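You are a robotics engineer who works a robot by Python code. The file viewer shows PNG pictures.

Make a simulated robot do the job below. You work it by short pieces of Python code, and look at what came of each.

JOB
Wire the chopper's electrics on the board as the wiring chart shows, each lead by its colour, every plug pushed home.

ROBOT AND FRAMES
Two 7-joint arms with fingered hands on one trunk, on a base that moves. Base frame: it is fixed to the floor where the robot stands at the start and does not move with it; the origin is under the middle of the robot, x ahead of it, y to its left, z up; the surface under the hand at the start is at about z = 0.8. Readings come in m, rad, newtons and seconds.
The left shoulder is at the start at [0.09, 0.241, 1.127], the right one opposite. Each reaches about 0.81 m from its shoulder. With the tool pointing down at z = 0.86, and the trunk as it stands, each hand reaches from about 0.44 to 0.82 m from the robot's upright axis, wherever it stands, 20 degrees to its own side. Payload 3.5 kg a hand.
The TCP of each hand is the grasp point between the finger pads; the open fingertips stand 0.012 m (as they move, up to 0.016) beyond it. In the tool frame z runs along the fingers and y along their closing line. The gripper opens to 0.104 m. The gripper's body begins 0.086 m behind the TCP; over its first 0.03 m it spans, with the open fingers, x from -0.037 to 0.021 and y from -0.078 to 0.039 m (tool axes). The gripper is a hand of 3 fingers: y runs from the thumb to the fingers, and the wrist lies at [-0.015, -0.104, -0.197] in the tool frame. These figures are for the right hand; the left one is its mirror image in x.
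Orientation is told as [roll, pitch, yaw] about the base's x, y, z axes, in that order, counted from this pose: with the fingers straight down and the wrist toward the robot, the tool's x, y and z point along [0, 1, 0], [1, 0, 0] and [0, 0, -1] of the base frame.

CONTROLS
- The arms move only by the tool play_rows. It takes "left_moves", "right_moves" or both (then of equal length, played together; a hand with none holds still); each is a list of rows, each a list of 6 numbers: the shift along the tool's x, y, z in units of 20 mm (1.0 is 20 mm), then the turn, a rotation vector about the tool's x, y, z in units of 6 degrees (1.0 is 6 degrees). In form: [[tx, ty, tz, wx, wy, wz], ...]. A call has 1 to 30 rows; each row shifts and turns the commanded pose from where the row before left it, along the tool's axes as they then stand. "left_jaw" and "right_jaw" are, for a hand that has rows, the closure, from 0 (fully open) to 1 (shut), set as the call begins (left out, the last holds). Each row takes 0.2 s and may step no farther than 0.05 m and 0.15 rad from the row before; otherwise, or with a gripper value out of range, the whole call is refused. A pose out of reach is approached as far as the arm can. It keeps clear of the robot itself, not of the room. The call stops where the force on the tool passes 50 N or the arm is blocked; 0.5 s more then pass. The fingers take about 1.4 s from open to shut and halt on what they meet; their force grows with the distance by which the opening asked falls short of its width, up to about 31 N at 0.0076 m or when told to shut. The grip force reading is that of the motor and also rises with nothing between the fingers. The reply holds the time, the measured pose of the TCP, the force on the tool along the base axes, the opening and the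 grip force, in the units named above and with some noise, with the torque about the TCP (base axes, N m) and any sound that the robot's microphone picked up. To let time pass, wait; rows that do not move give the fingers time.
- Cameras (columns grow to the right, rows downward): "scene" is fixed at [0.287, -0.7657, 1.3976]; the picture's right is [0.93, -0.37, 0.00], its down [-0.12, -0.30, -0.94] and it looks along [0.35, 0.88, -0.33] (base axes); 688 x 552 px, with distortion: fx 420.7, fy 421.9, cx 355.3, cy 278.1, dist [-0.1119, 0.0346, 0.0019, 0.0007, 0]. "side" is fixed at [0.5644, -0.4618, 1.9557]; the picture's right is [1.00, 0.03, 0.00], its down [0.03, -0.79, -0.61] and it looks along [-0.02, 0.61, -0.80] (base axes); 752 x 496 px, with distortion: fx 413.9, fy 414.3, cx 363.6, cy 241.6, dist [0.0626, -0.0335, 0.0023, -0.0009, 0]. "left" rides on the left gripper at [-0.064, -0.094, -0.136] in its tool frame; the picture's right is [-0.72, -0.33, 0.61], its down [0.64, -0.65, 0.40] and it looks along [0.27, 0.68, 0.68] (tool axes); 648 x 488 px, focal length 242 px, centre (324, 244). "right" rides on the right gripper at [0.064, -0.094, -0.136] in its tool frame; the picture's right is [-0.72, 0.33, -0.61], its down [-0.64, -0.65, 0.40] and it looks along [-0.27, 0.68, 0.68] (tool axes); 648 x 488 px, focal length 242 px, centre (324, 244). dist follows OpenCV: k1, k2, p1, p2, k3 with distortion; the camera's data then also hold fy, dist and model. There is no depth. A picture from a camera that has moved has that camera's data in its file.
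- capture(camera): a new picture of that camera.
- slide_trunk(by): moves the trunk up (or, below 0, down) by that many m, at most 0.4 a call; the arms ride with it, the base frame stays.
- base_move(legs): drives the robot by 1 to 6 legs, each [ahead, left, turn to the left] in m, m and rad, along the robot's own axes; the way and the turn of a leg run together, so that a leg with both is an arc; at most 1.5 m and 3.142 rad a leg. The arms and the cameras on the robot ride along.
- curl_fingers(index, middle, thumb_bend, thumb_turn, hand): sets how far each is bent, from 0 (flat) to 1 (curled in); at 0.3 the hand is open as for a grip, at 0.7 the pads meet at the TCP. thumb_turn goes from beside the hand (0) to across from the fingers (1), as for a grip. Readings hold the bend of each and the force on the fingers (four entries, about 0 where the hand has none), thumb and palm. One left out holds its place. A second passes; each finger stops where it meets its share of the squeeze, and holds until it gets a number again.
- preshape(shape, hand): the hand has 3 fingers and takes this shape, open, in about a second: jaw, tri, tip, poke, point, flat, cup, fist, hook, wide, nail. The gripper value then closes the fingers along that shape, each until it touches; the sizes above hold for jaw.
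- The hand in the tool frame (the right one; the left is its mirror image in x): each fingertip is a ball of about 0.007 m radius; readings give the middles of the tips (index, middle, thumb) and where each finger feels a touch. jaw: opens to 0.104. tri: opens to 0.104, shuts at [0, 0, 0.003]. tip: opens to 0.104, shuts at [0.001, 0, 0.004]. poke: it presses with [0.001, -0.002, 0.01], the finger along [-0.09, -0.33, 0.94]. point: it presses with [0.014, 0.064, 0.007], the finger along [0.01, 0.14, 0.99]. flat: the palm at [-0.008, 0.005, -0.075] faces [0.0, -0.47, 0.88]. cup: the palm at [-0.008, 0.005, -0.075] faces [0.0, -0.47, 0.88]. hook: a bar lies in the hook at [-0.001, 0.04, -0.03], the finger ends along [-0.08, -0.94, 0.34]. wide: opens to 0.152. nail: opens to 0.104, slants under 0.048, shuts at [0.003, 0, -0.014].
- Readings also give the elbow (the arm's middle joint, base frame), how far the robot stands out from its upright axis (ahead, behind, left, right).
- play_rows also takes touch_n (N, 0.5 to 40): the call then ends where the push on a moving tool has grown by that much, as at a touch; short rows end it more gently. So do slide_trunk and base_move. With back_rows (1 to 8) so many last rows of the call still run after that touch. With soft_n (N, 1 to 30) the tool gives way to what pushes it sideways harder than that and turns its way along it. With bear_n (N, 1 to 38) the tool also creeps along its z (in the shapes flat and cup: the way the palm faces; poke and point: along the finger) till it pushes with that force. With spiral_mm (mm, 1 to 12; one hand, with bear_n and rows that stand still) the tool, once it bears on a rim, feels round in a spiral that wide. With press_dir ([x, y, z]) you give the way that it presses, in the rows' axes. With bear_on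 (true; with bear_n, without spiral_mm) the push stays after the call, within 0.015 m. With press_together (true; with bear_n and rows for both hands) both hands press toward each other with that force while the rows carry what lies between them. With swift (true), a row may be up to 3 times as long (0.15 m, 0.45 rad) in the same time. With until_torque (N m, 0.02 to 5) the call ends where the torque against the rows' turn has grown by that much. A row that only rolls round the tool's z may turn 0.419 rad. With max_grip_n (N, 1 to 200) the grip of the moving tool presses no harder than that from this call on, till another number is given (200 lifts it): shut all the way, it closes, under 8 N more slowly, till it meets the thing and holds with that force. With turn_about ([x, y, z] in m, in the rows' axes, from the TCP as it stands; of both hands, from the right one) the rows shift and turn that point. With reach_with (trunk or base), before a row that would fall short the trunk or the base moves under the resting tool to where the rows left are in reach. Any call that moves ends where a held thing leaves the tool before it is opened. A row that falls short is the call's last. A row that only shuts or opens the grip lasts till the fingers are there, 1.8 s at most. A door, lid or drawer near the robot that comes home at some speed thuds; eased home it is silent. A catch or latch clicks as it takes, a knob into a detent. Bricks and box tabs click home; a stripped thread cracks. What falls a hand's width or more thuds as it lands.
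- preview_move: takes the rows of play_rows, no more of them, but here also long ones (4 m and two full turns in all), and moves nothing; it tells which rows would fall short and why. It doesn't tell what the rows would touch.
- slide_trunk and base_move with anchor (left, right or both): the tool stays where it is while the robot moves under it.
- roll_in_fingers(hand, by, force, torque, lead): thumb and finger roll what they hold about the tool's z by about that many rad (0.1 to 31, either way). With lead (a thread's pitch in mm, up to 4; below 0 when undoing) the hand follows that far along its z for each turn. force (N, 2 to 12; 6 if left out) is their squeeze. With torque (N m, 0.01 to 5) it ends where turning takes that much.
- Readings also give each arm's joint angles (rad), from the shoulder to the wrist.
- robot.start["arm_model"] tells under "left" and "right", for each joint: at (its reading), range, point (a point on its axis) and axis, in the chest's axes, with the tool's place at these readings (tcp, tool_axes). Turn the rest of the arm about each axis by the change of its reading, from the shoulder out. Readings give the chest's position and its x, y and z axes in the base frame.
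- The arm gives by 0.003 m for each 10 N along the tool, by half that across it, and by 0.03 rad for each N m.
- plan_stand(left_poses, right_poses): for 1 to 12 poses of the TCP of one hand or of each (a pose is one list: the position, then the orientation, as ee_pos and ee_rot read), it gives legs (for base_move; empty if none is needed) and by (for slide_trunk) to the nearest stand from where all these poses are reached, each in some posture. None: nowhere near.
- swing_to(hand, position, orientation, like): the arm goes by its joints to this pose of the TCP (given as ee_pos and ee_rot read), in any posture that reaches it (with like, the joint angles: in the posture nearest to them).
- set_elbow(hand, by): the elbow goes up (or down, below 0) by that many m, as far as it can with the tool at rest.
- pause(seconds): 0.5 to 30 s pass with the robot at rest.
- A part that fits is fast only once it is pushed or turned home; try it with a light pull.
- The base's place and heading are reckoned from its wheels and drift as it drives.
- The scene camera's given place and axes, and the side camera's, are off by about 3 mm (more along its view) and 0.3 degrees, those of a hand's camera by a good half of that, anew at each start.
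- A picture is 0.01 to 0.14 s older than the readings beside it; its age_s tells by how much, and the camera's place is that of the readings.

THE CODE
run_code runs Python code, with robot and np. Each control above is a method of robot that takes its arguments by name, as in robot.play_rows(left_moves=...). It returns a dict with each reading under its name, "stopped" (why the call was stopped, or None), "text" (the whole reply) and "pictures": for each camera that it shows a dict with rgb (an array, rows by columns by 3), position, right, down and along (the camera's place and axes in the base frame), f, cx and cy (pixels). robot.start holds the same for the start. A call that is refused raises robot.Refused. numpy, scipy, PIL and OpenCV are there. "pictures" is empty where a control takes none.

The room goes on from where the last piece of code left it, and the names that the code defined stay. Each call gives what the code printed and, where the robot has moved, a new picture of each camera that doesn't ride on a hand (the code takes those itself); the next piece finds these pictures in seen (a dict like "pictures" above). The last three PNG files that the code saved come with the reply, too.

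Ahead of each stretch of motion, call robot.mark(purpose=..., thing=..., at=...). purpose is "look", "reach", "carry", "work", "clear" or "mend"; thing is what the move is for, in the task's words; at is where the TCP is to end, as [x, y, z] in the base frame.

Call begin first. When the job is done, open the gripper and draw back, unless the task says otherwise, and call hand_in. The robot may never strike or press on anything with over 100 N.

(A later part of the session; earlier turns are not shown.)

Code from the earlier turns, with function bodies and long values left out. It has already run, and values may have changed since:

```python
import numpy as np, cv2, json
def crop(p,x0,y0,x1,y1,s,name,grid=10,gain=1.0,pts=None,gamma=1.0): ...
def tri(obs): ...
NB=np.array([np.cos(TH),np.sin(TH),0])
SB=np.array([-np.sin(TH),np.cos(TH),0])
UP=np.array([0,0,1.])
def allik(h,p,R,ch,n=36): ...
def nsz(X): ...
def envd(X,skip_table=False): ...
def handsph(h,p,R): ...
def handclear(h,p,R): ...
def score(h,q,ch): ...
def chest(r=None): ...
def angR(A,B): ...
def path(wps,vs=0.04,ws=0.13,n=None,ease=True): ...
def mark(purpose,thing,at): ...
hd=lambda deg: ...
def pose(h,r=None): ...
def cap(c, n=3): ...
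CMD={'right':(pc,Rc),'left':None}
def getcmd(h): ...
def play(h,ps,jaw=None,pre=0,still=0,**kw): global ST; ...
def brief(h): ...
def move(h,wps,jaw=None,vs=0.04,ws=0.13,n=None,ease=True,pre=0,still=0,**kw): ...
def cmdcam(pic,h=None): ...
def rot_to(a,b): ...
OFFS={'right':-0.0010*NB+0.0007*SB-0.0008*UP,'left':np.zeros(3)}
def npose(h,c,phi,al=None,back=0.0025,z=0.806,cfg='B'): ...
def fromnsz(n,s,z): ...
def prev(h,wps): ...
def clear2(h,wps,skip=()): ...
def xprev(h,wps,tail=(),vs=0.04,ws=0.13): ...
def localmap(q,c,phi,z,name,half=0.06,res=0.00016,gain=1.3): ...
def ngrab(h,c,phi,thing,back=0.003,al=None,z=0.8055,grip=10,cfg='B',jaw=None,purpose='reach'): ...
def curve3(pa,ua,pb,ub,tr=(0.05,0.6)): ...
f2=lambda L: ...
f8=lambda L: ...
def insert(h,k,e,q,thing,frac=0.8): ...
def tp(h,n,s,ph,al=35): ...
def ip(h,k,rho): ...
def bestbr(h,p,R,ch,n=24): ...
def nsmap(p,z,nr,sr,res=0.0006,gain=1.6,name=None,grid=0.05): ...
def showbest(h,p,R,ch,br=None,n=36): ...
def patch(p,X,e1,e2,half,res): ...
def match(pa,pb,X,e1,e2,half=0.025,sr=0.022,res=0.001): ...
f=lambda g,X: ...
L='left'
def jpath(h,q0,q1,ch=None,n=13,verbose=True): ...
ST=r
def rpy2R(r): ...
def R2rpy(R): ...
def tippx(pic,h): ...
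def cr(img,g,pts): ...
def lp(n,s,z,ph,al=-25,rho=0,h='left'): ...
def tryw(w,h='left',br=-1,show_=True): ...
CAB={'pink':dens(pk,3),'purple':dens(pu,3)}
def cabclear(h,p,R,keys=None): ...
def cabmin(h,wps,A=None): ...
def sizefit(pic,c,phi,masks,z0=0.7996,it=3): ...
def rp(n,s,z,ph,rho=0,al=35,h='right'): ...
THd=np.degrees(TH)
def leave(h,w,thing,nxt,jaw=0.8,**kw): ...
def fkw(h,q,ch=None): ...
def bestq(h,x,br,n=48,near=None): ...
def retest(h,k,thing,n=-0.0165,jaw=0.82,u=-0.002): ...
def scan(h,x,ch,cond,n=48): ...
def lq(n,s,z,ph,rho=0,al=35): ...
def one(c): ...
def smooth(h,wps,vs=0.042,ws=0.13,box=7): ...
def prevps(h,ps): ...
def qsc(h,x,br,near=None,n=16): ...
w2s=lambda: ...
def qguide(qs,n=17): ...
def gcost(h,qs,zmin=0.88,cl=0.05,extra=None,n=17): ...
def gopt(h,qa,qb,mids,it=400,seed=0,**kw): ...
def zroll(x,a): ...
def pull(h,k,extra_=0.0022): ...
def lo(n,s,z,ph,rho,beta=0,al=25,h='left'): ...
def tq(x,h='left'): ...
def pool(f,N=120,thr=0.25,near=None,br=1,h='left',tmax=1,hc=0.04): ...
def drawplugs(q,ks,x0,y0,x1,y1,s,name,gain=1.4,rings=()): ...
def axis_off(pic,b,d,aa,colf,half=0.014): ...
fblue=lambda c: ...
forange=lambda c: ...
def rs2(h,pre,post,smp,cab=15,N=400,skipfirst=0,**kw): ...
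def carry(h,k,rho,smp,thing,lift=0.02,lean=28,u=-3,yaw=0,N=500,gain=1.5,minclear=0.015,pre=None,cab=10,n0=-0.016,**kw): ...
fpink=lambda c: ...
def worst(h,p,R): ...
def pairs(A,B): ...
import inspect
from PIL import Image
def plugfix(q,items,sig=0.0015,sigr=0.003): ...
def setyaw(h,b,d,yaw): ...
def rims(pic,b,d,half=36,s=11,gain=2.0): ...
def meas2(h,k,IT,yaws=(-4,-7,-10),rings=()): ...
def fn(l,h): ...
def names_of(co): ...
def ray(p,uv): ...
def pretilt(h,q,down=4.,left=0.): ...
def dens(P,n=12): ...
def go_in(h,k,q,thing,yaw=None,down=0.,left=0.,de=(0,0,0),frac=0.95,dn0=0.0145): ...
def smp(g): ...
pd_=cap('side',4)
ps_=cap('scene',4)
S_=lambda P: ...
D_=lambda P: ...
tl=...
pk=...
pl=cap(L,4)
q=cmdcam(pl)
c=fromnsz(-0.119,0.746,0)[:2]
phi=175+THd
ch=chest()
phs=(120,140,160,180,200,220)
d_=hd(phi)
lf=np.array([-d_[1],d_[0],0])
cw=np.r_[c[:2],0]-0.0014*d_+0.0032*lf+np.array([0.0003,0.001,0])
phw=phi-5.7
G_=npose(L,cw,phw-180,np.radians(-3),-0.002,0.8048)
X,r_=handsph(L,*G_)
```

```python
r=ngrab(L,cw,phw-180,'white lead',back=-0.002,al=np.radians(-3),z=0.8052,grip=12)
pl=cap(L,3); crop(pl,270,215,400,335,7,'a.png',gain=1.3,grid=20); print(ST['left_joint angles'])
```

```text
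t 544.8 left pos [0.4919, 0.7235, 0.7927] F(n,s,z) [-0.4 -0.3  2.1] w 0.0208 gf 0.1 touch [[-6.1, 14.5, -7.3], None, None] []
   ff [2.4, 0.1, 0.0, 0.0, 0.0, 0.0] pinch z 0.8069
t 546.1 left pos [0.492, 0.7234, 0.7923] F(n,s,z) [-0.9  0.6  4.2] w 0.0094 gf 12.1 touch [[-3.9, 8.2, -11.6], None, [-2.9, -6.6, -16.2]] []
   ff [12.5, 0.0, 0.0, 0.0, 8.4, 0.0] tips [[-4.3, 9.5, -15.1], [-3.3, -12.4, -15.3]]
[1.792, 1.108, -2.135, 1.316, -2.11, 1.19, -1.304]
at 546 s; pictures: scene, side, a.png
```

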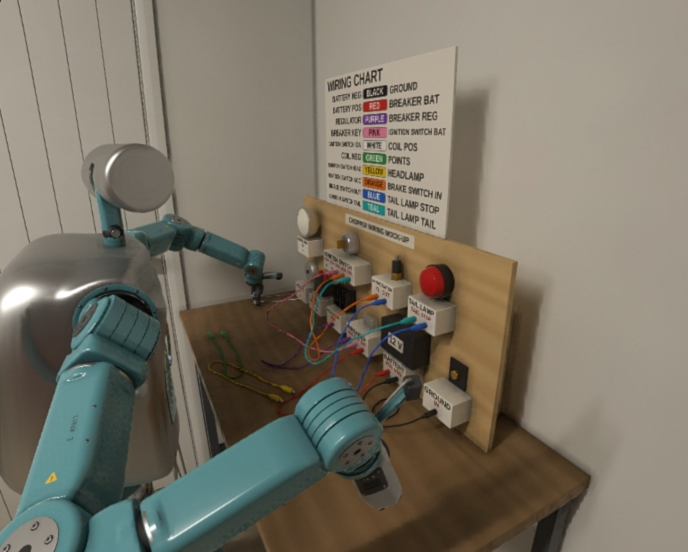

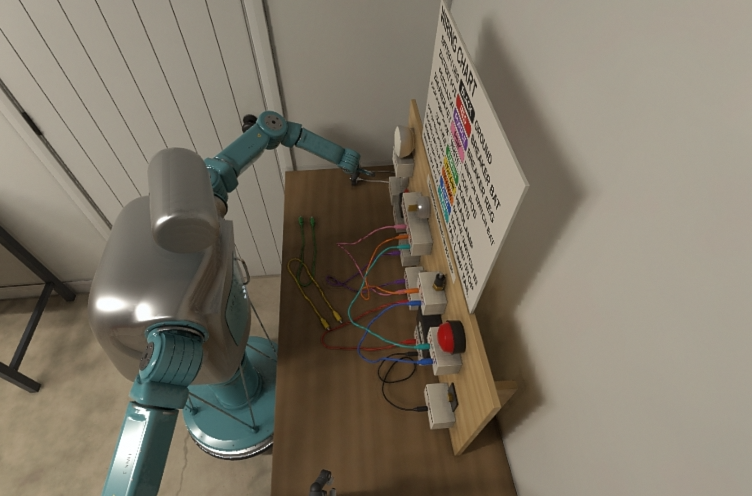

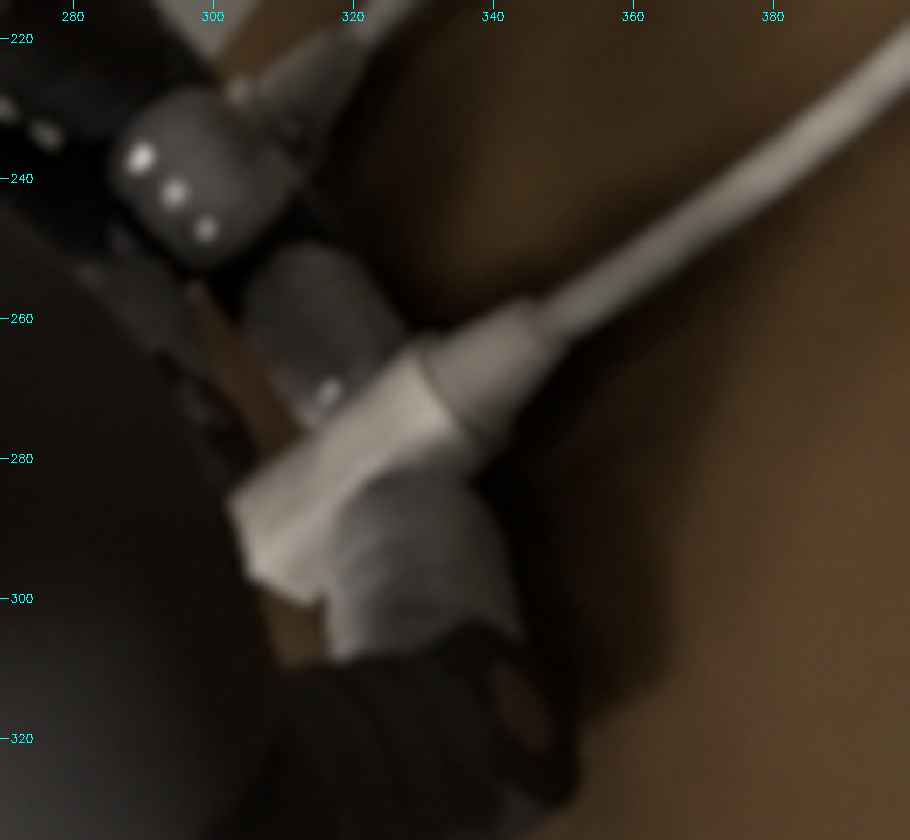

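```python
q0=np.array(ST['left_joint angles']); ch=chest(); g=np.random.default_rng(1)
def track(h,wps,qa,br=1):
    out=[]; q_=qa
    for x_ in wps:
        s=[(score(h,a,ch)-0.12*np.abs(a-q_).sum(),score(h,a,ch),a,e_) for a,e_,_ in allik(h,*x_,ch,20) if np.sign(a[5])==br]
        if not s: return None
        _,sc,q_,e_=max(s,key=lambda t_:t_[0]); out.append((sc,q_,e_))
    return out
cands=[]
for i in range(150):
    pr_=[(g.uniform(-.27,-.2),g.uniform(.66,.72),g.uniform(.94,1.02),g.uniform(-10,30),g.uniform(-25,25),g.uniform(-25,0)),
         (g.uniform(-.35,-.30),g.uniform(.43,.48),g.uniform(1.22,1.27),g.uniform(50,110),g.uniform(-50,50),g.uniform(-50,-10)),
         (g.uniform(-.34,-.28),g.uniform(.46,.52),g.uniform(.96,1.04),g.uniform(125,170),g.uniform(-25,25),g.uniform(-35,-5))]
    W=[lq(*x_) for x_ in pr_]+[lq(-0.13,0.53,0.83,195,0,-10)]
    if min(handclear(L,*x_) for x_ in W[:3])<0.04: continue
    tr_=track(L,W,q0)
    if tr_ is None: continue
    trav=sum(np.abs(a[1]-b_[1]).sum() for a,b_ in zip([(0,q0)]+tr_[:-1],tr_))
    cands.append((min(t_[0] for t_ in tr_)-0.04*trav,pr_,W,tr_,trav))
cands.sort(key=lambda t_:-t_[0]); print(len(cands))
p0,R0=getcmd(L); pre=[(p0+0.022*UP,R0)]
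for c_ in cands[:8]:
    w=pre+c_[2]; ps=path([getcmd(L)]+w); print(round(c_[0],2),round(c_[4],1),np.round(c_[1],2).tolist(),[round(t_[0],2) for t_ in c_[3]],len(ps),prevps(L,ps),min(x_[0] for x_ in clear2(L,w)[3:-2]),cabmin(L,w))
```

```text
57
-0.34 17.0 [[-0.23, 0.7, 1.02, -0.54, -0.87, -6.21], [-0.34, 0.43, 1.23, 105.9, 28.94, -41.98], [-0.34, 0.5, 0.99, 135.26, -15.02, -20.83]] [np.float64(0.45), np.float64(0.34), np.float64(0.5), np.float64(0.62)] 40 (False, 'left hand would fall short: row 7, 8, 9, 10, 11, 12, 13, 14, 15, 16, 17, 18, 19, 20, 21, 22, 23, 24, 25 (row 7: joint 3, 6 at its end (1 is at the shoulder); sh') 40 141
-0.36 16.1 [[-0.27, 0.67, 0.96, 11.28, -6.85, -2.93], [-0.34, 0.46, 1.26, 105.78, 37.35, -44.58], [-0.29, 0.5, 0.99, 126.15, -16.6, -12.52]] [np.float64(0.28), np.float64(0.3), np.float64(0.36), np.float64(0.29)] 41 (False, 'left hand would fall short: row 6, 7, 8, 9, 10, 11, 12, 13, 14, 15, 16, 17, 18, 19, 20 (row 6: joint 3, 6 at its end (1 is at the shoulder); short by 0.034 m an') 38 137
-0.44 14.1 [[-0.21, 0.7, 0.98, -3.49, 11.72, -24.9], [-0.32, 0.44, 1.23, 104.37, 42.73, -21.19], [-0.33, 0.49, 0.99, 130.29, -13.16, -33.26]] [np.float64(0.14), np.float64(0.12), np.float64(0.22), np.float64(0.39)] 41 (False, 'left hand would fall short: row 8, 9, 10, 11, 12, 13, 14, 15, 16, 17, 18, 19, 20, 21, 22 (row 8: joint 3, 6 at its end (1 is at the shoulder); short by 0.051 m ') 39 136
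-0.46 17.2 [[-0.27, 0.68, 1.01, 21.65, -5.66, -3.55], [-0.33, 0.45, 1.23, 107.57, 30.36, -31.5], [-0.32, 0.52, 0.99, 134.48, -3.77, -13.43]] [np.float64(0.23), np.float64(0.27), np.float64(0.47), np.float64(0.62)] 38 (False, 'left hand would fall short: row 7, 8, 9, 10, 11, 12, 13, 14, 15, 16, 17, 18, 19, 20, 21, 22, 23 (row 7: joint 3, 6 at its end (1 is at the shoulder); short by 0') 39 146
-0.46 18.1 [[-0.26, 0.66, 0.99, 2.4, 2.51, -18.61], [-0.32, 0.44, 1.25, 96.29, 39.22, -36.89], [-0.31, 0.52, 0.97, 162.36, 11.64, -6.02]] [np.float64(0.26), np.float64(0.3), np.float64(0.43), np.float64(0.62)] 40 (False, 'left hand would fall short: row 7, 8, 9, 10, 11, 12, 13, 14, 15, 16, 17, 18, 19, 20, 21, 22 (row 7: joint 3, 6 at its end (1 is at the shoulder); short by 0.034') 48 136
-0.51 18.4 [[-0.23, 0.66, 0.97, 16.87, -5.2, -14.01], [-0.31, 0.44, 1.23, 96.05, 42.01, -43.43], [-0.34, 0.51, 1.01, 135.98, -22.66, -18.49]] [np.float64(0.23), np.float64(0.38), np.float64(0.43), np.float64(0.62)] 40 (False, 'left hand would fall short: row 8, 9, 10, 11, 12, 13, 14, 15, 16, 17, 18, 19 (row 8: joint 3, 6 at its end (1 is at the shoulder); short by 0.039 m and 0.122 ra') 47 142
-0.51 18.5 [[-0.25, 0.72, 0.97, 21.34, -16.13, -12.77], [-0.33, 0.44, 1.23, 107.91, 16.88, -31.4], [-0.31, 0.51, 1.01, 130.78, -14.46, -8.26]] [np.float64(0.25), np.float64(0.23), np.float64(0.36), np.float64(0.62)] 37 (False, 'left hand would fall short: row 6, 7, 8, 9, 10, 11, 12, 13, 14, 15, 16, 17, 18, 19, 20, 21, 22, 23, 24, 25, 26 (row 6: joint 3, 6 at its end (1 is at the should') 40 147
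-0.51 19.2 [[-0.21, 0.68, 0.99, -4.73, -22.53, -5.66], [-0.34, 0.45, 1.24, 106.67, 27.8, -28.05], [-0.29, 0.47, 0.97, 136.47, 4.79, -24.91]] [np.float64(0.28), np.float64(0.25), np.float64(0.47), np.float64(0.62)] 40 (False, 'left hand would fall short: row 6, 7, 8, 9, 10, 11, 12, 13, 14, 15, 16, 17, 18, 19, 20 (row 6: joint 3, 6 at its end (1 is at the shoulder); short by 0.015 m an') 33 117
at 546 s; pictures: scene, side
```

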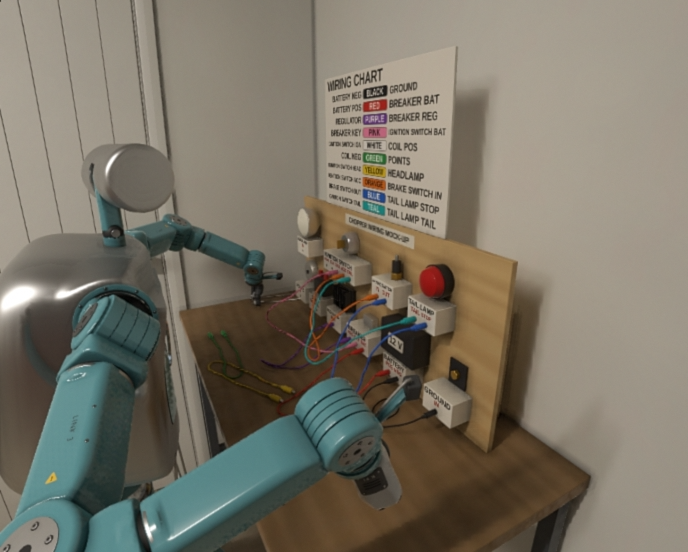

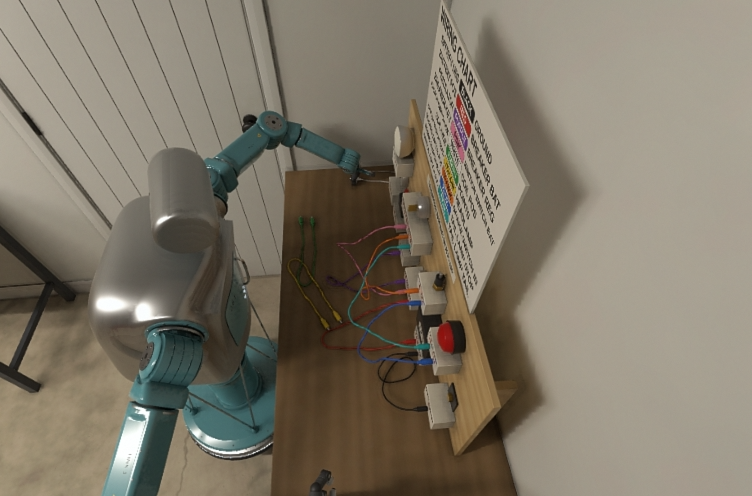

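```python
g=np.random.default_rng(2); cands=[]
for i in range(220):
    pr_=[(g.uniform(-.26,-.18),g.uniform(.62,.72),g.uniform(.92,1.02),g.uniform(-10,45),g.uniform(0,55),g.uniform(-20,20)),
         (g.uniform(-.31,-.25),g.uniform(.38,.45),g.uniform(1.19,1.26),g.uniform(30,120),g.uniform(45,100),g.uniform(-35,15)),
         (g.uniform(-.3,-.22),g.uniform(.46,.52),g.uniform(.96,1.06),g.uniform(120,170),g.uniform(0,50),g.uniform(-35,-5))]
    W=[lq(*x_) for x_ in pr_]+[lq(-0.13,0.53,0.83,195,0,-10)]
    if min(handclear(L,*x_) for x_ in W[:3])<0.04: continue
    tr_=track(L,W,q0)
    if tr_ is None: continue
    trav=sum(np.abs(a[1]-b_[1]).sum() for a,b_ in zip([(0,q0)]+tr_[:-1],tr_))
    cands.append((min(t_[0] for t_ in tr_)-0.04*trav,pr_,W,tr_,trav))
cands.sort(key=lambda t_:-t_[0]); print(len(cands)); good=[]
for c_ in cands[:24]:
    w=pre+c_[2]; ps=path([getcmd(L)]+w); ok,t_=prevps(L,ps); print(round(c_[0],2),round(c_[4],1),np.round(c_[1],2).tolist(),[float(round(a[0],2)) for a in c_[3]],len(ps),ok,t_[25:110])
    if ok: good.append(c_)
```

```text
164
-0.16 16.6 [[-0.26, 0.65, 1.01, 30.13, 39.42, 2.66], [-0.3, 0.4, 1.26, 39.99, 81.58, -16.33], [-0.24, 0.47, 0.97, 147.25, 12.88, -11.37]] [0.55, 0.5, 0.5, 0.62] 44 True 
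-0.16 14.8 [[-0.23, 0.68, 1.01, 31.46, 38.04, -1.91], [-0.27, 0.4, 1.19, 44.56, 70.34, -16.34], [-0.23, 0.5, 1.04, 132.7, 34.82, -28.8]] [0.57, 0.46, 0.43, 0.62] 42 True 
-0.18 16.1 [[-0.19, 0.72, 0.94, -1.55, 23.8, 3.9], [-0.25, 0.45, 1.26, 52.1, 77.94, -13.21], [-0.28, 0.46, 0.98, 137.92, 4.4, -30.48]] [0.61, 0.56, 0.46, 0.62] 41 True 
-0.18 15.6 [[-0.19, 0.64, 0.94, 43.72, 39.79, 9.7], [-0.26, 0.41, 1.22, 48.92, 73.79, -5.38], [-0.25, 0.48, 0.98, 136.14, 3.96, -33.55]] [0.65, 0.44, 0.62, 0.62] 44 True 
-0.21 15.6 [[-0.24, 0.69, 1.0, -8.68, 24.68, 0.44], [-0.26, 0.41, 1.24, 50.36, 70.54, 0.33], [-0.29, 0.47, 0.97, 130.34, 12.23, -24.88]] [0.59, 0.48, 0.41, 0.62] 41 True 
-0.24 15.4 [[-0.21, 0.68, 1.0, -0.19, 9.77, 11.15], [-0.31, 0.4, 1.21, 44.56, 51.55, -1.68], [-0.27, 0.52, 1.02, 134.23, 18.07, -20.16]] [0.52, 0.38, 0.53, 0.62] 39 True 
-0.24 16.3 [[-0.26, 0.63, 1.01, -4.02, 35.28, -3.25], [-0.26, 0.42, 1.21, 49.01, 57.94, -23.31], [-0.28, 0.48, 1.02, 146.39, 3.44, -22.38]] [0.5, 0.41, 0.52, 0.62] 40 True 
-0.25 17.3 [[-0.21, 0.7, 0.94, 31.38, 45.49, 12.96], [-0.27, 0.41, 1.19, 87.99, 46.41, -30.71], [-0.27, 0.47, 1.01, 162.55, 8.71, -11.06]] [0.45, 0.46, 0.47, 0.62] 41 True 
-0.25 16.4 [[-0.25, 0.66, 0.98, 42.83, 39.08, 9.54], [-0.25, 0.4, 1.21, 68.03, 61.25, -2.44], [-0.22, 0.47, 1.01, 153.88, 24.66, -7.59]] [0.58, 0.4, 0.46, 0.62] 40 True 
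-0.27 17.2 [[-0.23, 0.68, 1.01, 2.34, 5.26, 12.2], [-0.29, 0.43, 1.26, 60.31, 79.79, -14.59], [-0.22, 0.48, 1.01, 156.91, 13.07, -9.35]] [0.42, 0.45, 0.65, 0.62] 42 True 
-0.27 16.1 [[-0.21, 0.64, 1.0, 41.39, 47.14, 0.8], [-0.25, 0.41, 1.21, 51.0, 51.9, 14.03], [-0.24, 0.52, 1.02, 138.0, 25.42, -24.73]] [0.62, 0.37, 0.53, 0.62] 40 True 
-0.28 16.5 [[-0.25, 0.65, 0.96, -3.36, 11.38, -8.58], [-0.28, 0.44, 1.2, 67.05, 71.35, -16.96], [-0.24, 0.51, 0.98, 136.66, 2.07, -34.08]] [0.5, 0.38, 0.66, 0.62] 41 True 
-0.3 13.4 [[-0.19, 0.67, 0.92, 40.62, 32.27, -12.79], [-0.27, 0.41, 1.2, 60.72, 78.51, -18.29], [-0.29, 0.46, 1.0, 156.47, 17.25, -22.67]] [0.32, 0.28, 0.23, 0.62] 43 True 
-0.33 14.4 [[-0.19, 0.72, 0.97, 9.09, 4.23, 11.68], [-0.25, 0.38, 1.25, 50.67, 69.91, -17.02], [-0.26, 0.48, 1.05, 121.84, 30.31, -14.91]] [0.25, 0.27, 0.26, 0.62] 42 True 
-0.33 17.8 [[-0.21, 0.72, 0.98, 22.58, 19.85, 0.54], [-0.28, 0.43, 1.23, 58.66, 55.49, 14.37], [-0.25, 0.47, 0.99, 152.51, 11.93, -8.14]] [0.47, 0.38, 0.56, 0.62] 38 False t: row 8, 9, 10, 11, 12 (row 8: joint 1, 6 at its end (1 is at the shoulder); short b
-0.33 14.8 [[-0.24, 0.62, 0.97, 24.58, 51.21, 12.14], [-0.26, 0.43, 1.25, 64.82, 84.36, -16.83], [-0.25, 0.48, 1.02, 148.99, 31.33, -32.06]] [0.58, 0.4, 0.26, 0.62] 42 True 
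-0.33 14.8 [[-0.18, 0.66, 0.95, -7.3, 21.43, -5.36], [-0.28, 0.38, 1.2, 48.89, 69.23, -19.88], [-0.25, 0.48, 1.05, 168.09, 2.97, -28.73]] [0.27, 0.26, 0.31, 0.62] 42 True 
-0.34 12.9 [[-0.25, 0.68, 0.95, -0.92, 15.82, 13.97], [-0.27, 0.41, 1.2, 68.08, 49.11, 2.26], [-0.24, 0.48, 1.01, 145.81, 16.86, -6.56]] [0.36, 0.17, 0.35, 0.39] 37 True 
-0.34 17.3 [[-0.22, 0.69, 0.98, 34.01, 9.44, 13.7], [-0.29, 0.44, 1.22, 71.04, 52.75, -7.11], [-0.27, 0.47, 1.0, 122.04, 0.0, -22.87]] [0.49, 0.35, 0.49, 0.62] 39 False t: row 9, 10, 11, 12, 13 (row 9: joint 1, 6 at its end (1 is at the shoulder); short 
-0.35 16.7 [[-0.26, 0.65, 1.0, 36.06, 19.19, 13.88], [-0.31, 0.42, 1.21, 69.52, 57.19, 9.68], [-0.28, 0.52, 0.97, 141.49, 22.17, -13.72]] [0.46, 0.32, 0.41, 0.62] 37 True 
-0.35 13.8 [[-0.23, 0.67, 0.94, 28.48, 27.7, -13.66], [-0.28, 0.38, 1.25, 64.92, 80.48, -17.42], [-0.28, 0.46, 1.03, 147.54, 13.87, -5.05]] [0.2, 0.32, 0.31, 0.62] 43 True 
-0.35 17.2 [[-0.21, 0.7, 0.93, 0.16, 25.12, 6.75], [-0.26, 0.44, 1.25, 34.75, 98.72, -4.27], [-0.29, 0.48, 1.02, 139.28, 22.33, -10.86]] [0.58, 0.47, 0.34, 0.62] 44 True 
-0.35 17.7 [[-0.21, 0.64, 0.94, 25.01, 21.22, 12.43], [-0.29, 0.43, 1.23, 39.95, 60.31, -17.33], [-0.28, 0.47, 0.98, 146.86, 11.3, -15.93]] [0.52, 0.36, 0.42, 0.62] 42 True 
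-0.35 13.2 [[-0.25, 0.62, 1.01, -6.5, 14.34, 15.61], [-0.3, 0.42, 1.25, 66.64, 84.58, -0.73], [-0.29, 0.51, 1.03, 128.27, 42.73, -10.95]] [0.27, 0.21, 0.17, 0.62] 41 True
at 546 s; pictures: scene, side
```

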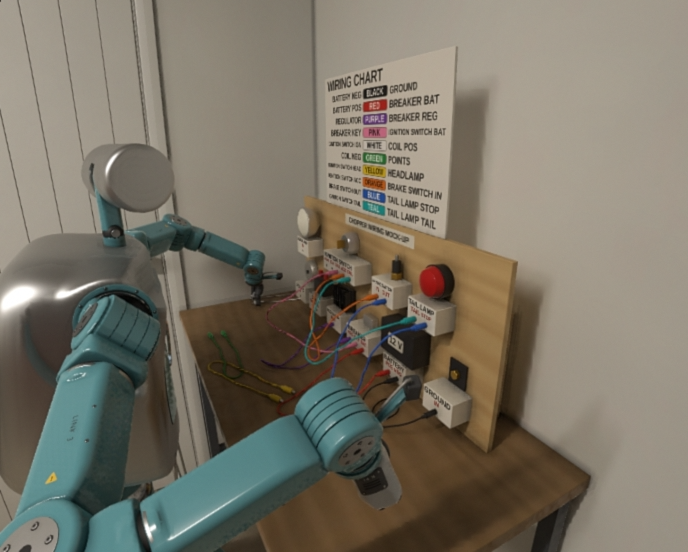

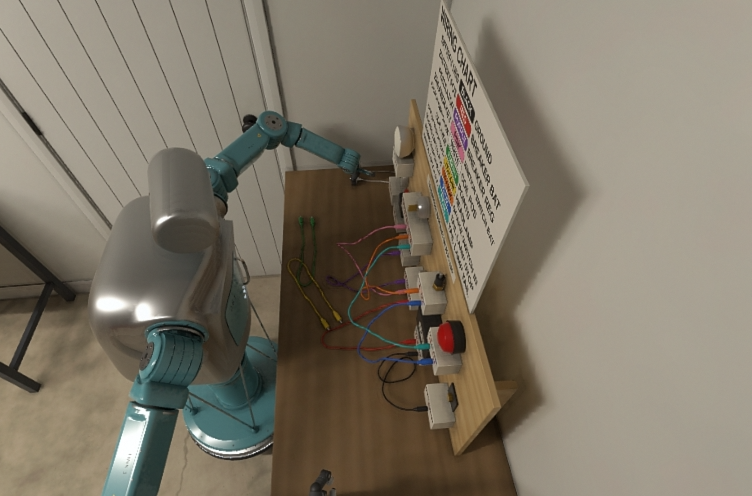

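```python
W1=[lq(-0.255,0.68,0.99,20,35,2),lq(-0.31,0.40,1.255,42,80,-16)]; W2=[lq(-0.27,0.46,0.98,145,13,-14),lq(-0.13,0.53,0.835,195,0,-10)]
w=pre+W1; print(xprev(L,w),prevps(L,path([getcmd(L)]+w+W2)),clear2(L,w)); print([nsz(a[2]).round(2).tolist() for a in track(L,W1+W2,q0)])
if xprev(L,w)[0]:
    mark('carry','white lead',W2[-1][0]); r=move(L,w,max_grip_n=12); print(ST['left_joint angles'],nsz(ST['left_elbow']))
    pd_=cap('side',3); ps_=cap('scene',3); crop(pd_,260,100,420,260,5,'a.png',gain=1.5,grid=20); crop(ps_,170,150,330,360,4,'b.png',gain=1.5,grid=20)
```

```text
(True, 'every row is in reach', 19) (True, 'every row is in reach') [(0, 99), (16, 99), (41, 99), (46, 99), (49, 99), (57, 99), (66, 99), (77, 99), (89, 99), (92, 99), (95, 99), (102, 99), (112, 99), (126, 99), (142, 99), (160, 99), (180, 99), (201, 99), (219, 99), (228, 99)]
[[[-0.56, 0.68, 1.24]], [[-0.61, 0.66, 1.27]], [[-0.49, 0.66, 1.26]], [[-0.45, 0.63, 0.98]]]
t 550.4 left pos [0.3474, 0.3501, 1.2525] F(n,s,z) [ 1.1  1.2 -0.2] w 0.0079 gf 12.1 touch [[-3.4, 6.5, -14.3], None, [-3.0, -7.3, -14.8]] []
[2.489, 1.456, -1.251, 2.117, -0.67, 1.588, -0.03] [[-0.50523715  0.6948771   1.1846    ]]
at 551 s; pictures: scene, side, a.png, b.png
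```

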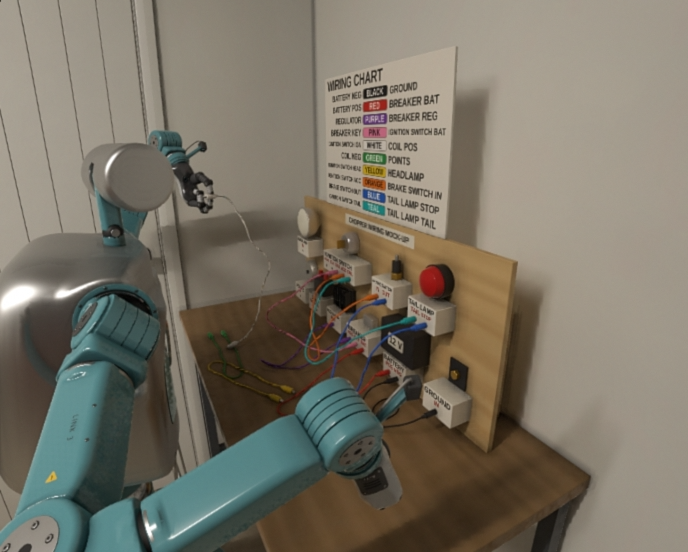

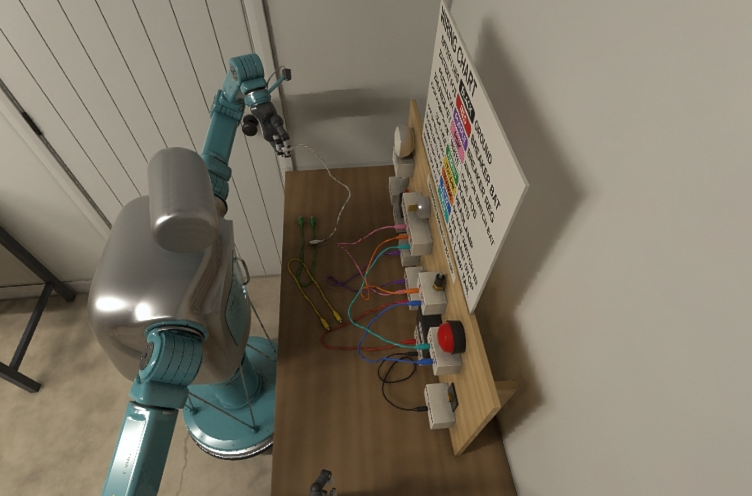

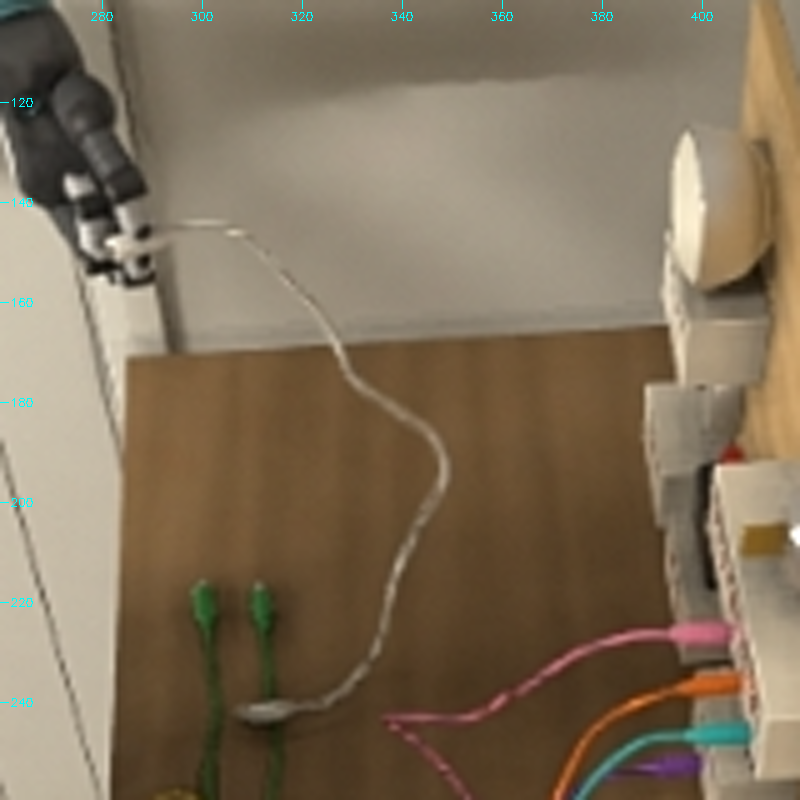

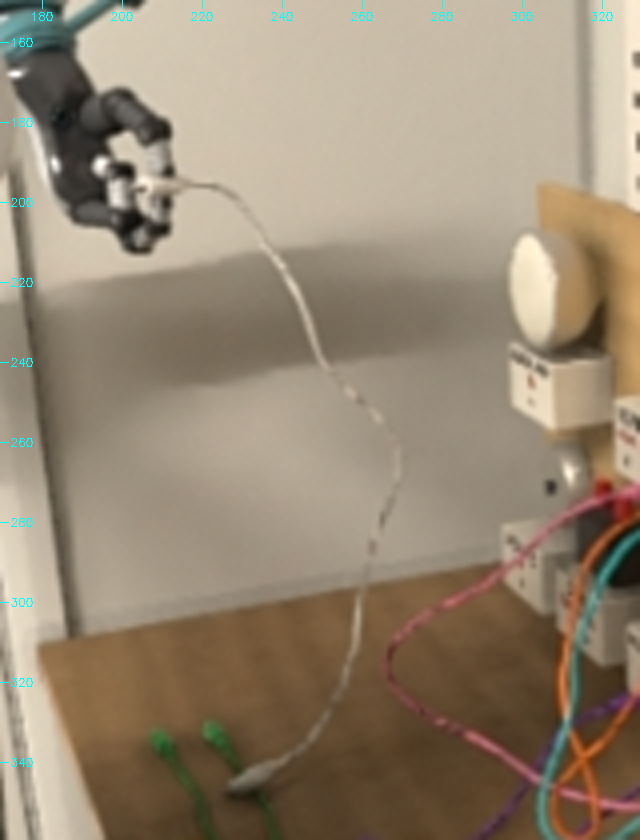

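```python
A_=lambda x_,y_:(260+x_/5-.4,100+y_/5-.4); B_=lambda x_,y_:(170+x_/4-.38,150+y_/4-.38)
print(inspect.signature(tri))
def tri2(ua,ub):
    o1,v1=ray(pd_,ua); o2,v2=ray(ps_,ub); t_=np.linalg.lstsq(np.c_[v1,-v2],o2-o1,rcond=None)[0]; a,b_=o1+t_[0]*v1,o2+t_[1]*v2; return nsz((a+b_)/2)[0].round(3),round(np.linalg.norm(a-b_),4)
for a,b_ in(((238,711),(226,792)),((265,712),(250,778)),((295,708),(278,762)),((446,470),(400,465)),((110,243),(140,186)),((165,233),(185,184)),((235,232),(232,195))): print(tri2(A_(*a),B_(*b_)))
pl=cap(L,3); Image.fromarray(np.clip(pl['rgb']*1.2,0,255).astype(np.uint8)).resize((1296,976),Image.LANCZOS).save('a.png')
```

```text
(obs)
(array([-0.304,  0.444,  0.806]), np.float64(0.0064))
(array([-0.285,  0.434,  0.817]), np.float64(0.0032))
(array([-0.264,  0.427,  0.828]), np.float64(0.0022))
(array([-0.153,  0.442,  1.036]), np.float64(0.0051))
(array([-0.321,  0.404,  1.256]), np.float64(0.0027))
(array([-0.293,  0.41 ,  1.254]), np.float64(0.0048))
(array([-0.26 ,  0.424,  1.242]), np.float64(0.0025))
at 553 s; pictures: a.png
```

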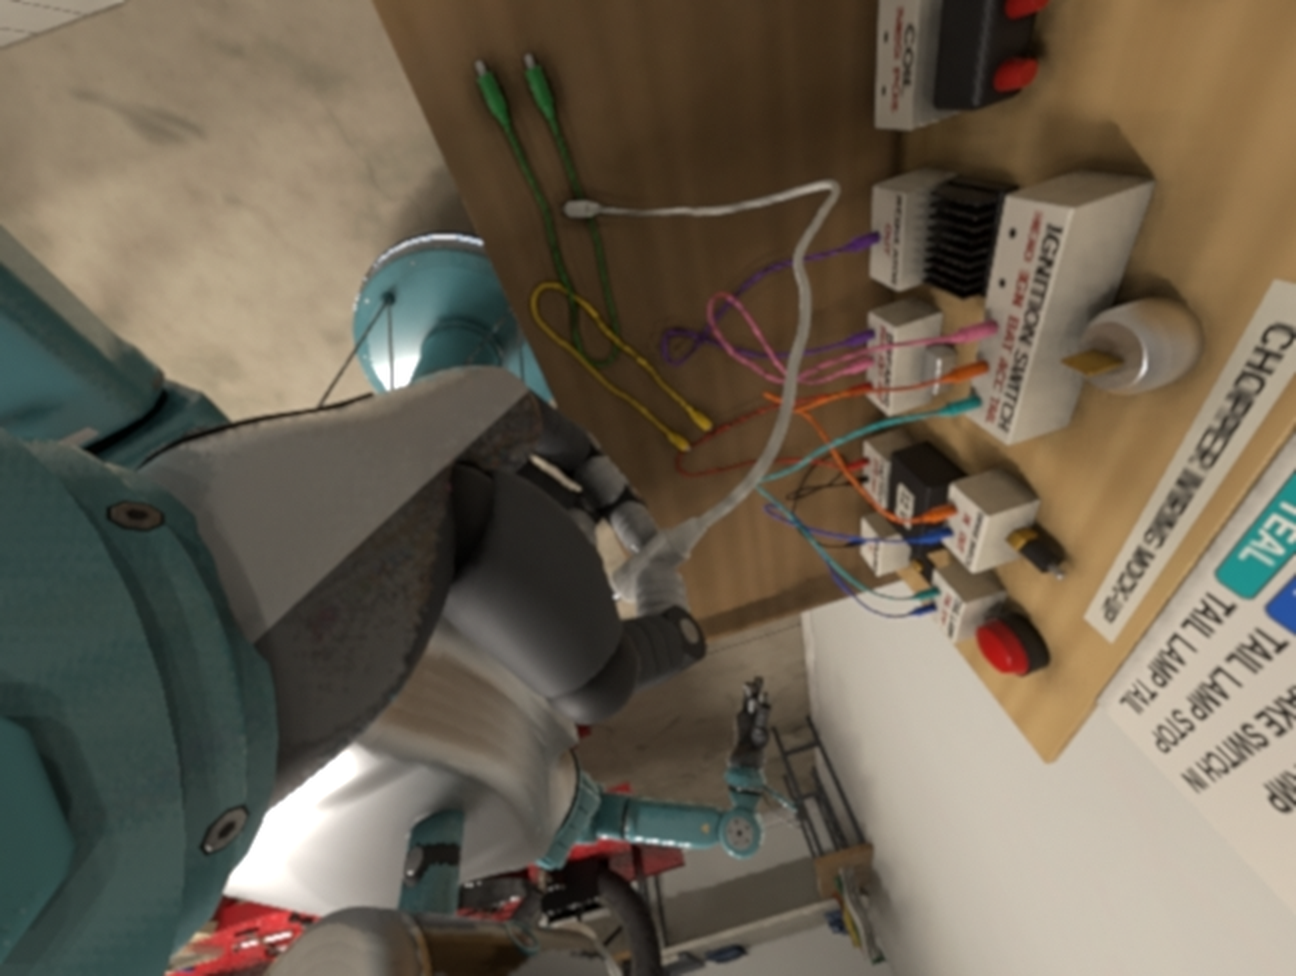

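```python
tl_=np.array([-np.cos(np.radians(-8)),0,np.sin(np.radians(-8))])  # tail direction in the left tool frame
def twinh(R):
    t_=R@tl_; y_=rot_to(t_,-UP)@R[:,1]; return (np.degrees(np.arctan2(y_@SB,y_@NB)))%360,np.degrees(np.arcsin(t_[2]))
R0=getcmd(L)[1]; print(twinh(R0),np.array([NB,SB,UP])@R0@tl_)
q0=np.array(ST['left_joint angles']); ch=chest(); res_=[]
for ph in(160,180,200,220,240):
    for rho in(0,20,40,60):
        for al in(-20,-45,-70):
            P_=lq(-0.14,0.54,1.27,ph,rho,al); sc,q_=qsc(L,P_,1,n=12)
            if sc>0.15: res_.append((round(twinh(P_[1])[0]),round(twinh(P_[1])[1]),float(round(sc,2)),ph,rho,al,round(handclear(L,*P_)*1e3),q_.round(1).tolist()))
for r_ in sorted(res_,reverse=True)[:20]: print(r_)
```

```text
(np.float64(204.21538250593142), np.float64(-1.3848108275081827)) [ 0.82762279  0.56076417 -0.02416716]
(346, -11, 0.21, 240, 20, -20, 133, [-0.3, 2.3, 1.1, 1.3, -1.2, 1.7, 2.8])
(340, -34, 0.2, 240, 20, -45, 134, [2.8, 0.9, -1.9, 1.6, -1.6, 1.7, 2.8])
(340, -43, 0.16, 240, 40, -70, 130, [-0.1, 2.4, 0.8, 1.8, -1.6, 1.5, 2.5])
(335, -56, 0.27, 240, 20, -70, 133, [2.7, 1.0, -1.8, 2.0, -2.0, 1.7, 2.7])
(331, -27, 0.2, 220, 40, -45, 139, [2.7, 0.9, -1.8, 1.6, -1.6, 1.8, 2.3])
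(326, -11, 0.23, 220, 20, -20, 143, [-0.3, 2.3, 1.0, 1.2, -1.1, 1.6, 2.4])
(326, -26, 0.17, 220, 60, -70, 142, [-0.0, 2.4, 0.7, 1.9, -1.5, 1.4, 2.0])
(320, -34, 0.41, 220, 20, -45, 143, [-0.2, 2.2, 1.0, 1.7, -1.4, 1.4, 2.5])
(320, -43, 0.44, 220, 40, -70, 141, [-0.3, 2.1, 1.2, 1.9, -1.7, 1.6, 2.2])
(315, -56, 0.55, 220, 20, -70, 143, [0.0, 2.0, 0.9, 2.0, -1.7, 1.2, 2.4])
(311, -27, 0.36, 200, 40, -45, 147, [-0.3, 2.2, 1.1, 1.6, -1.4, 1.6, 2.0])
(310, -12, 0.41, 220, 0, -20, 148, [-0.5, 2.0, 1.5, 1.4, -1.2, 1.6, 2.6])
(310, -37, 0.44, 220, 0, -45, 147, [0.2, 2.1, 0.6, 1.8, -1.3, 1.1, 2.6])
(310, -62, 0.42, 220, 0, -70, 147, [1.9, 1.3, -0.8, 2.2, -2.0, 1.4, 2.6])
(306, -11, 0.23, 200, 20, -20, 150, [-0.2, 2.3, 0.9, 1.2, -0.9, 1.6, 2.0])
(306, -26, 0.48, 200, 60, -70, 146, [-0.2, 2.1, 1.1, 1.9, -1.6, 1.5, 1.7])
(303, -9, 0.17, 180, 40, -20, 153, [2.8, 0.8, -2.0, 1.2, -1.2, 1.8, 1.8])
(302, -18, 0.33, 180, 60, -45, 151, [-0.3, 2.2, 1.2, 1.7, -1.5, 1.7, 1.6])
(300, -34, 0.42, 200, 20, -45, 150, [0.0, 2.1, 0.7, 1.6, -1.1, 1.3, 2.0])
(300, -43, 0.54, 200, 40, -70, 147, [0.1, 2.0, 0.8, 1.9, -1.4, 1.2, 1.8])
at 553 s; pictures: none, as the robot has not moved
```

```python
g=np.random.default_rng(3); cands=[]
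for i in range(120):
    pr_=[(-0.295,0.43,1.32,g.uniform(45,70),g.uniform(65,90),g.uniform(-35,-10)),
         (g.uniform(-.24,-.18),g.uniform(.5,.56),1.34,g.uniform(115,160),g.uniform(35,80),g.uniform(-65,-30)),
         (-0.135,0.61,1.335,g.uniform(214,226),g.uniform(15,40),g.uniform(-65,-40))]
    W=[lq(*x_) for x_ in pr_]; tr_=track(L,W,q0)
    if tr_ is None: continue
    trav=sum(np.abs(a[1]-b_[1]).sum() for a,b_ in zip([(0,q0)]+tr_[:-1],tr_))
    cands.append((min(t_[0] for t_ in tr_)-0.03*trav+0.003*(twinh(W[-1][1])[0]-320),pr_,W,tr_,trav))
cands.sort(key=lambda t_:-t_[0]); W2=[lq(-0.14,0.62,1.2,220,20,-45),lq(-0.155,0.635,1.0,220,8,-30),lq(-0.16,0.64,0.84,215,0,-12)]; pick_=None
for c_ in cands[:20]:
    ps=smooth(L,c_[2]); ok,t_=prevps(L,ps); ok2,t2=prevps(L,path([getcmd(L)]+c_[2]+W2)); print(round(c_[0],2),np.round(c_[1],2).tolist(),len(ps),ok,ok2,t2[25:100],round(twinh(c_[2][-1][1])[0]))
    if ok and ok2: pick_=c_; break
if pick_:
    print(clear2(L,pick_[2]),[nsz(a[2]).round(2).tolist() for a in pick_[3]])
    mark('carry','white lead',W2[-1][0]); r=play(L,ps,max_grip_n=12); brief(L); print(ST['left_joint angles'],nsz(ST['left_elbow']))
    pd_=cap('side',2); ps_=cap('scene',2); crop(pd_,260,40,420,260,4,'a.png',gain=1.5,grid=20); crop(ps_,170,120,330,360,4,'b.png',gain=1.5,grid=20)
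```

```text
0.14 [[-0.3, 0.43, 1.32, 61.74, 80.38, -15.35], [-0.21, 0.5, 1.34, 139.16, 73.6, -42.6], [-0.14, 0.61, 1.34, 221.72, 24.77, -56.09]] 29 True True  321
[(228, 99), (228, 99), (229, 99), (232, 99), (237, 99), (233, 99), (228, 99), (224, 99), (222, 99), (222, 99), (224, 99), (222, 99), (217, 99), (213, 99), (210, 99), (209, 99), (209, 99), (204, 99), (198, 99), (193, 99), (188, 99), (182, 99), (179, 99), (178, 99)] [[[-0.57, 0.67, 1.26]], [[-0.54, 0.64, 1.31]], [[-0.46, 0.64, 1.3]]]
t 559.1 left pos [0.499, 0.6025, 1.3315] F(n,s,z) [ 0.4  0.9 -0.9] w 0.0065 gf 12.5 touch [[-1.6, 3.2, -11.7], None, [-3.1, -6.3, -14.2]] []
[2.618, 1.025, -1.504, 1.449, -1.731, 1.724, 2.091] [[-0.42911634  0.64230266  1.275     ]]
at 559 s; pictures: scene, side, a.png, b.png
```

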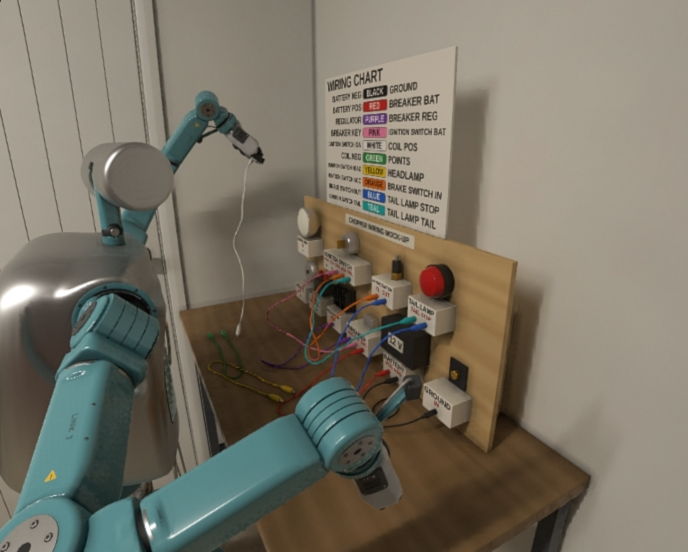

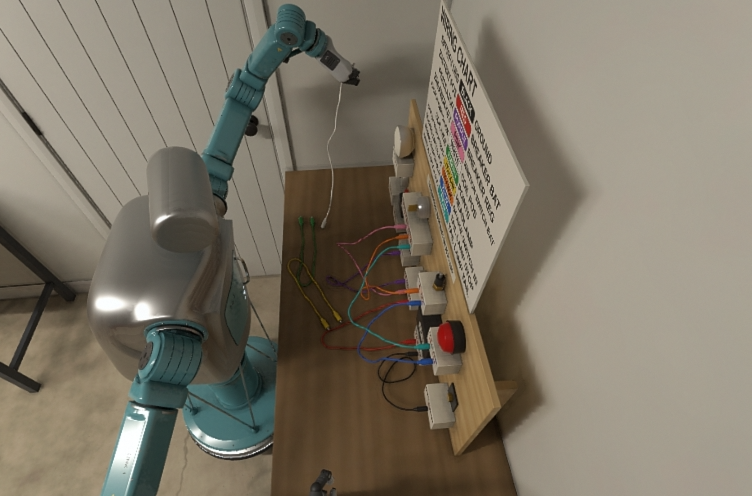

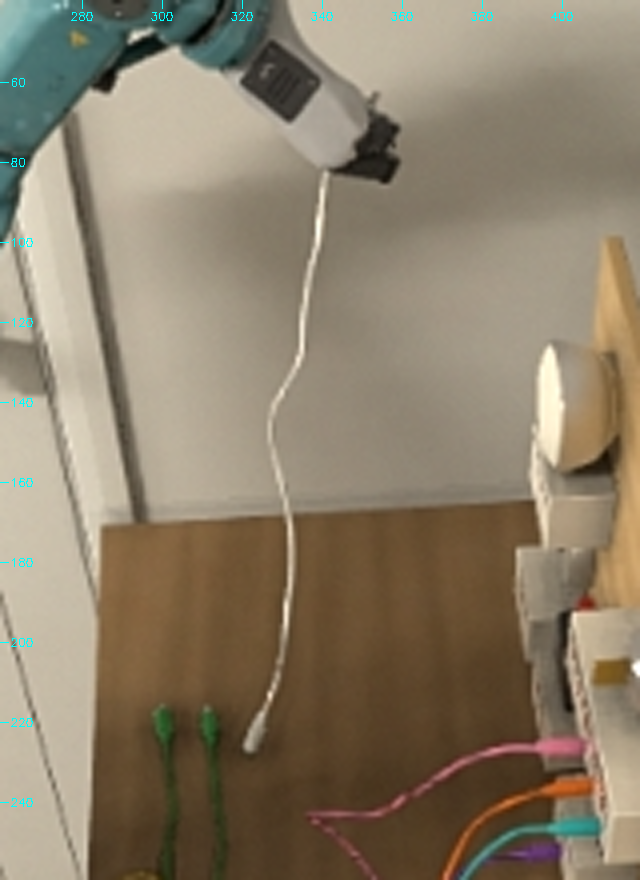

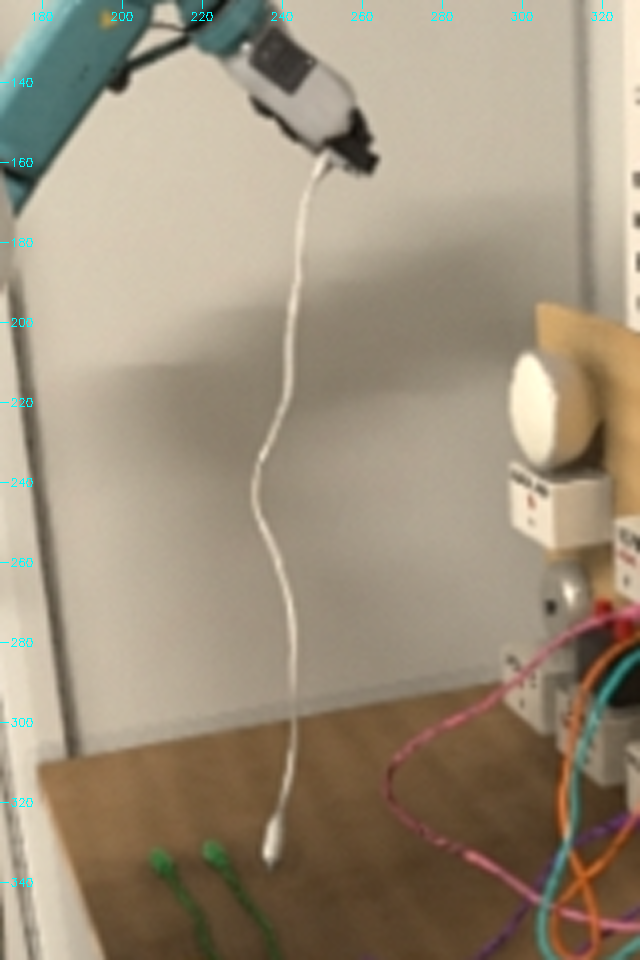

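```python
print(tri2((322.5,227.5),(237,336)),tri2((324.5,218.5),(239,323)))
q0=np.array(ST['left_joint angles']); ch=chest(); g=np.random.default_rng(4); cands=[]
for i in range(140):
    pr_=[(-0.085,0.645,1.365,g.uniform(195,215),g.uniform(10,35),g.uniform(-70,-55)),
         (-0.11,0.635,1.33,g.uniform(190,210),g.uniform(5,30),g.uniform(-65,-50)),
         (g.uniform(-.30,-.27),0.60,g.uniform(1.15,1.18),g.uniform(170,205),g.uniform(0,35),g.uniform(-50,-20)),
         (g.uniform(-.30,-.27),0.66,g.uniform(1.0,1.03),g.uniform(175,205),g.uniform(0,25),g.uniform(-35,-10)),
         (-0.15,0.69,0.835,195,0,-12)]
    W=[lq(*x_) for x_ in pr_]; tr_=track(L,W,q0)
    if tr_ is None: continue
    trav=sum(np.abs(a[1]-b_[1]).sum() for a,b_ in zip([(0,q0)]+tr_[:-1],tr_))
    cands.append((min(t_[0] for t_ in tr_)-0.03*trav,pr_,W,tr_,trav))
cands.sort(key=lambda t_:-t_[0]); pick_=None
for c_ in cands[:20]:
    ps=path([getcmd(L)]+c_[2]); ok,t_=prevps(L,ps); print(round(c_[0],2),np.round(c_[1],2).tolist(),len(ps),ok,t_[25:100])
    if ok: pick_=c_; break
print(clear2(L,pick_[2]),[nsz(a[2]).round(2).tolist() for a in pick_[3]])
```

```text
(array([-0.252,  0.508,  0.803]), np.float64(0.0001)) (array([-0.241,  0.516,  0.842]), np.float64(0.0018))
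-0.27 [[-0.08, 0.64, 1.36, 202.56, 23.84, -64.89], [-0.11, 0.64, 1.33, 202.21, 13.29, -52.63], [-0.29, 0.6, 1.18, 181.84, 4.97, -46.0], [-0.28, 0.66, 1.02, 198.6, 4.61, -12.0], [-0.15, 0.69, 0.84, 195.0, 0.0, -12.0]] 26 True 
[(178, 99), (171, 99), (161, 99), (157, 99), (144, 99), (143, 99), (141, 99), (130, 99), (116, 99), (107, 99), (103, 99), (99, 99), (92, 99), (83, 99), (82, 99), (73, 99), (61, 99), (47, 99), (36, 99), (26, 99), (24, 99), (22, 99), (16, 99), (10, 99), (7, 99), (5, 99)] [[[-0.42, 0.64, 1.27]], [[-0.43, 0.65, 1.25]], [[-0.6, 0.69, 1.12]], [[-0.6, 0.7, 1.14]], [[-0.45, 0.68, 1.08]]]
at 559 s; pictures: scene, side
```

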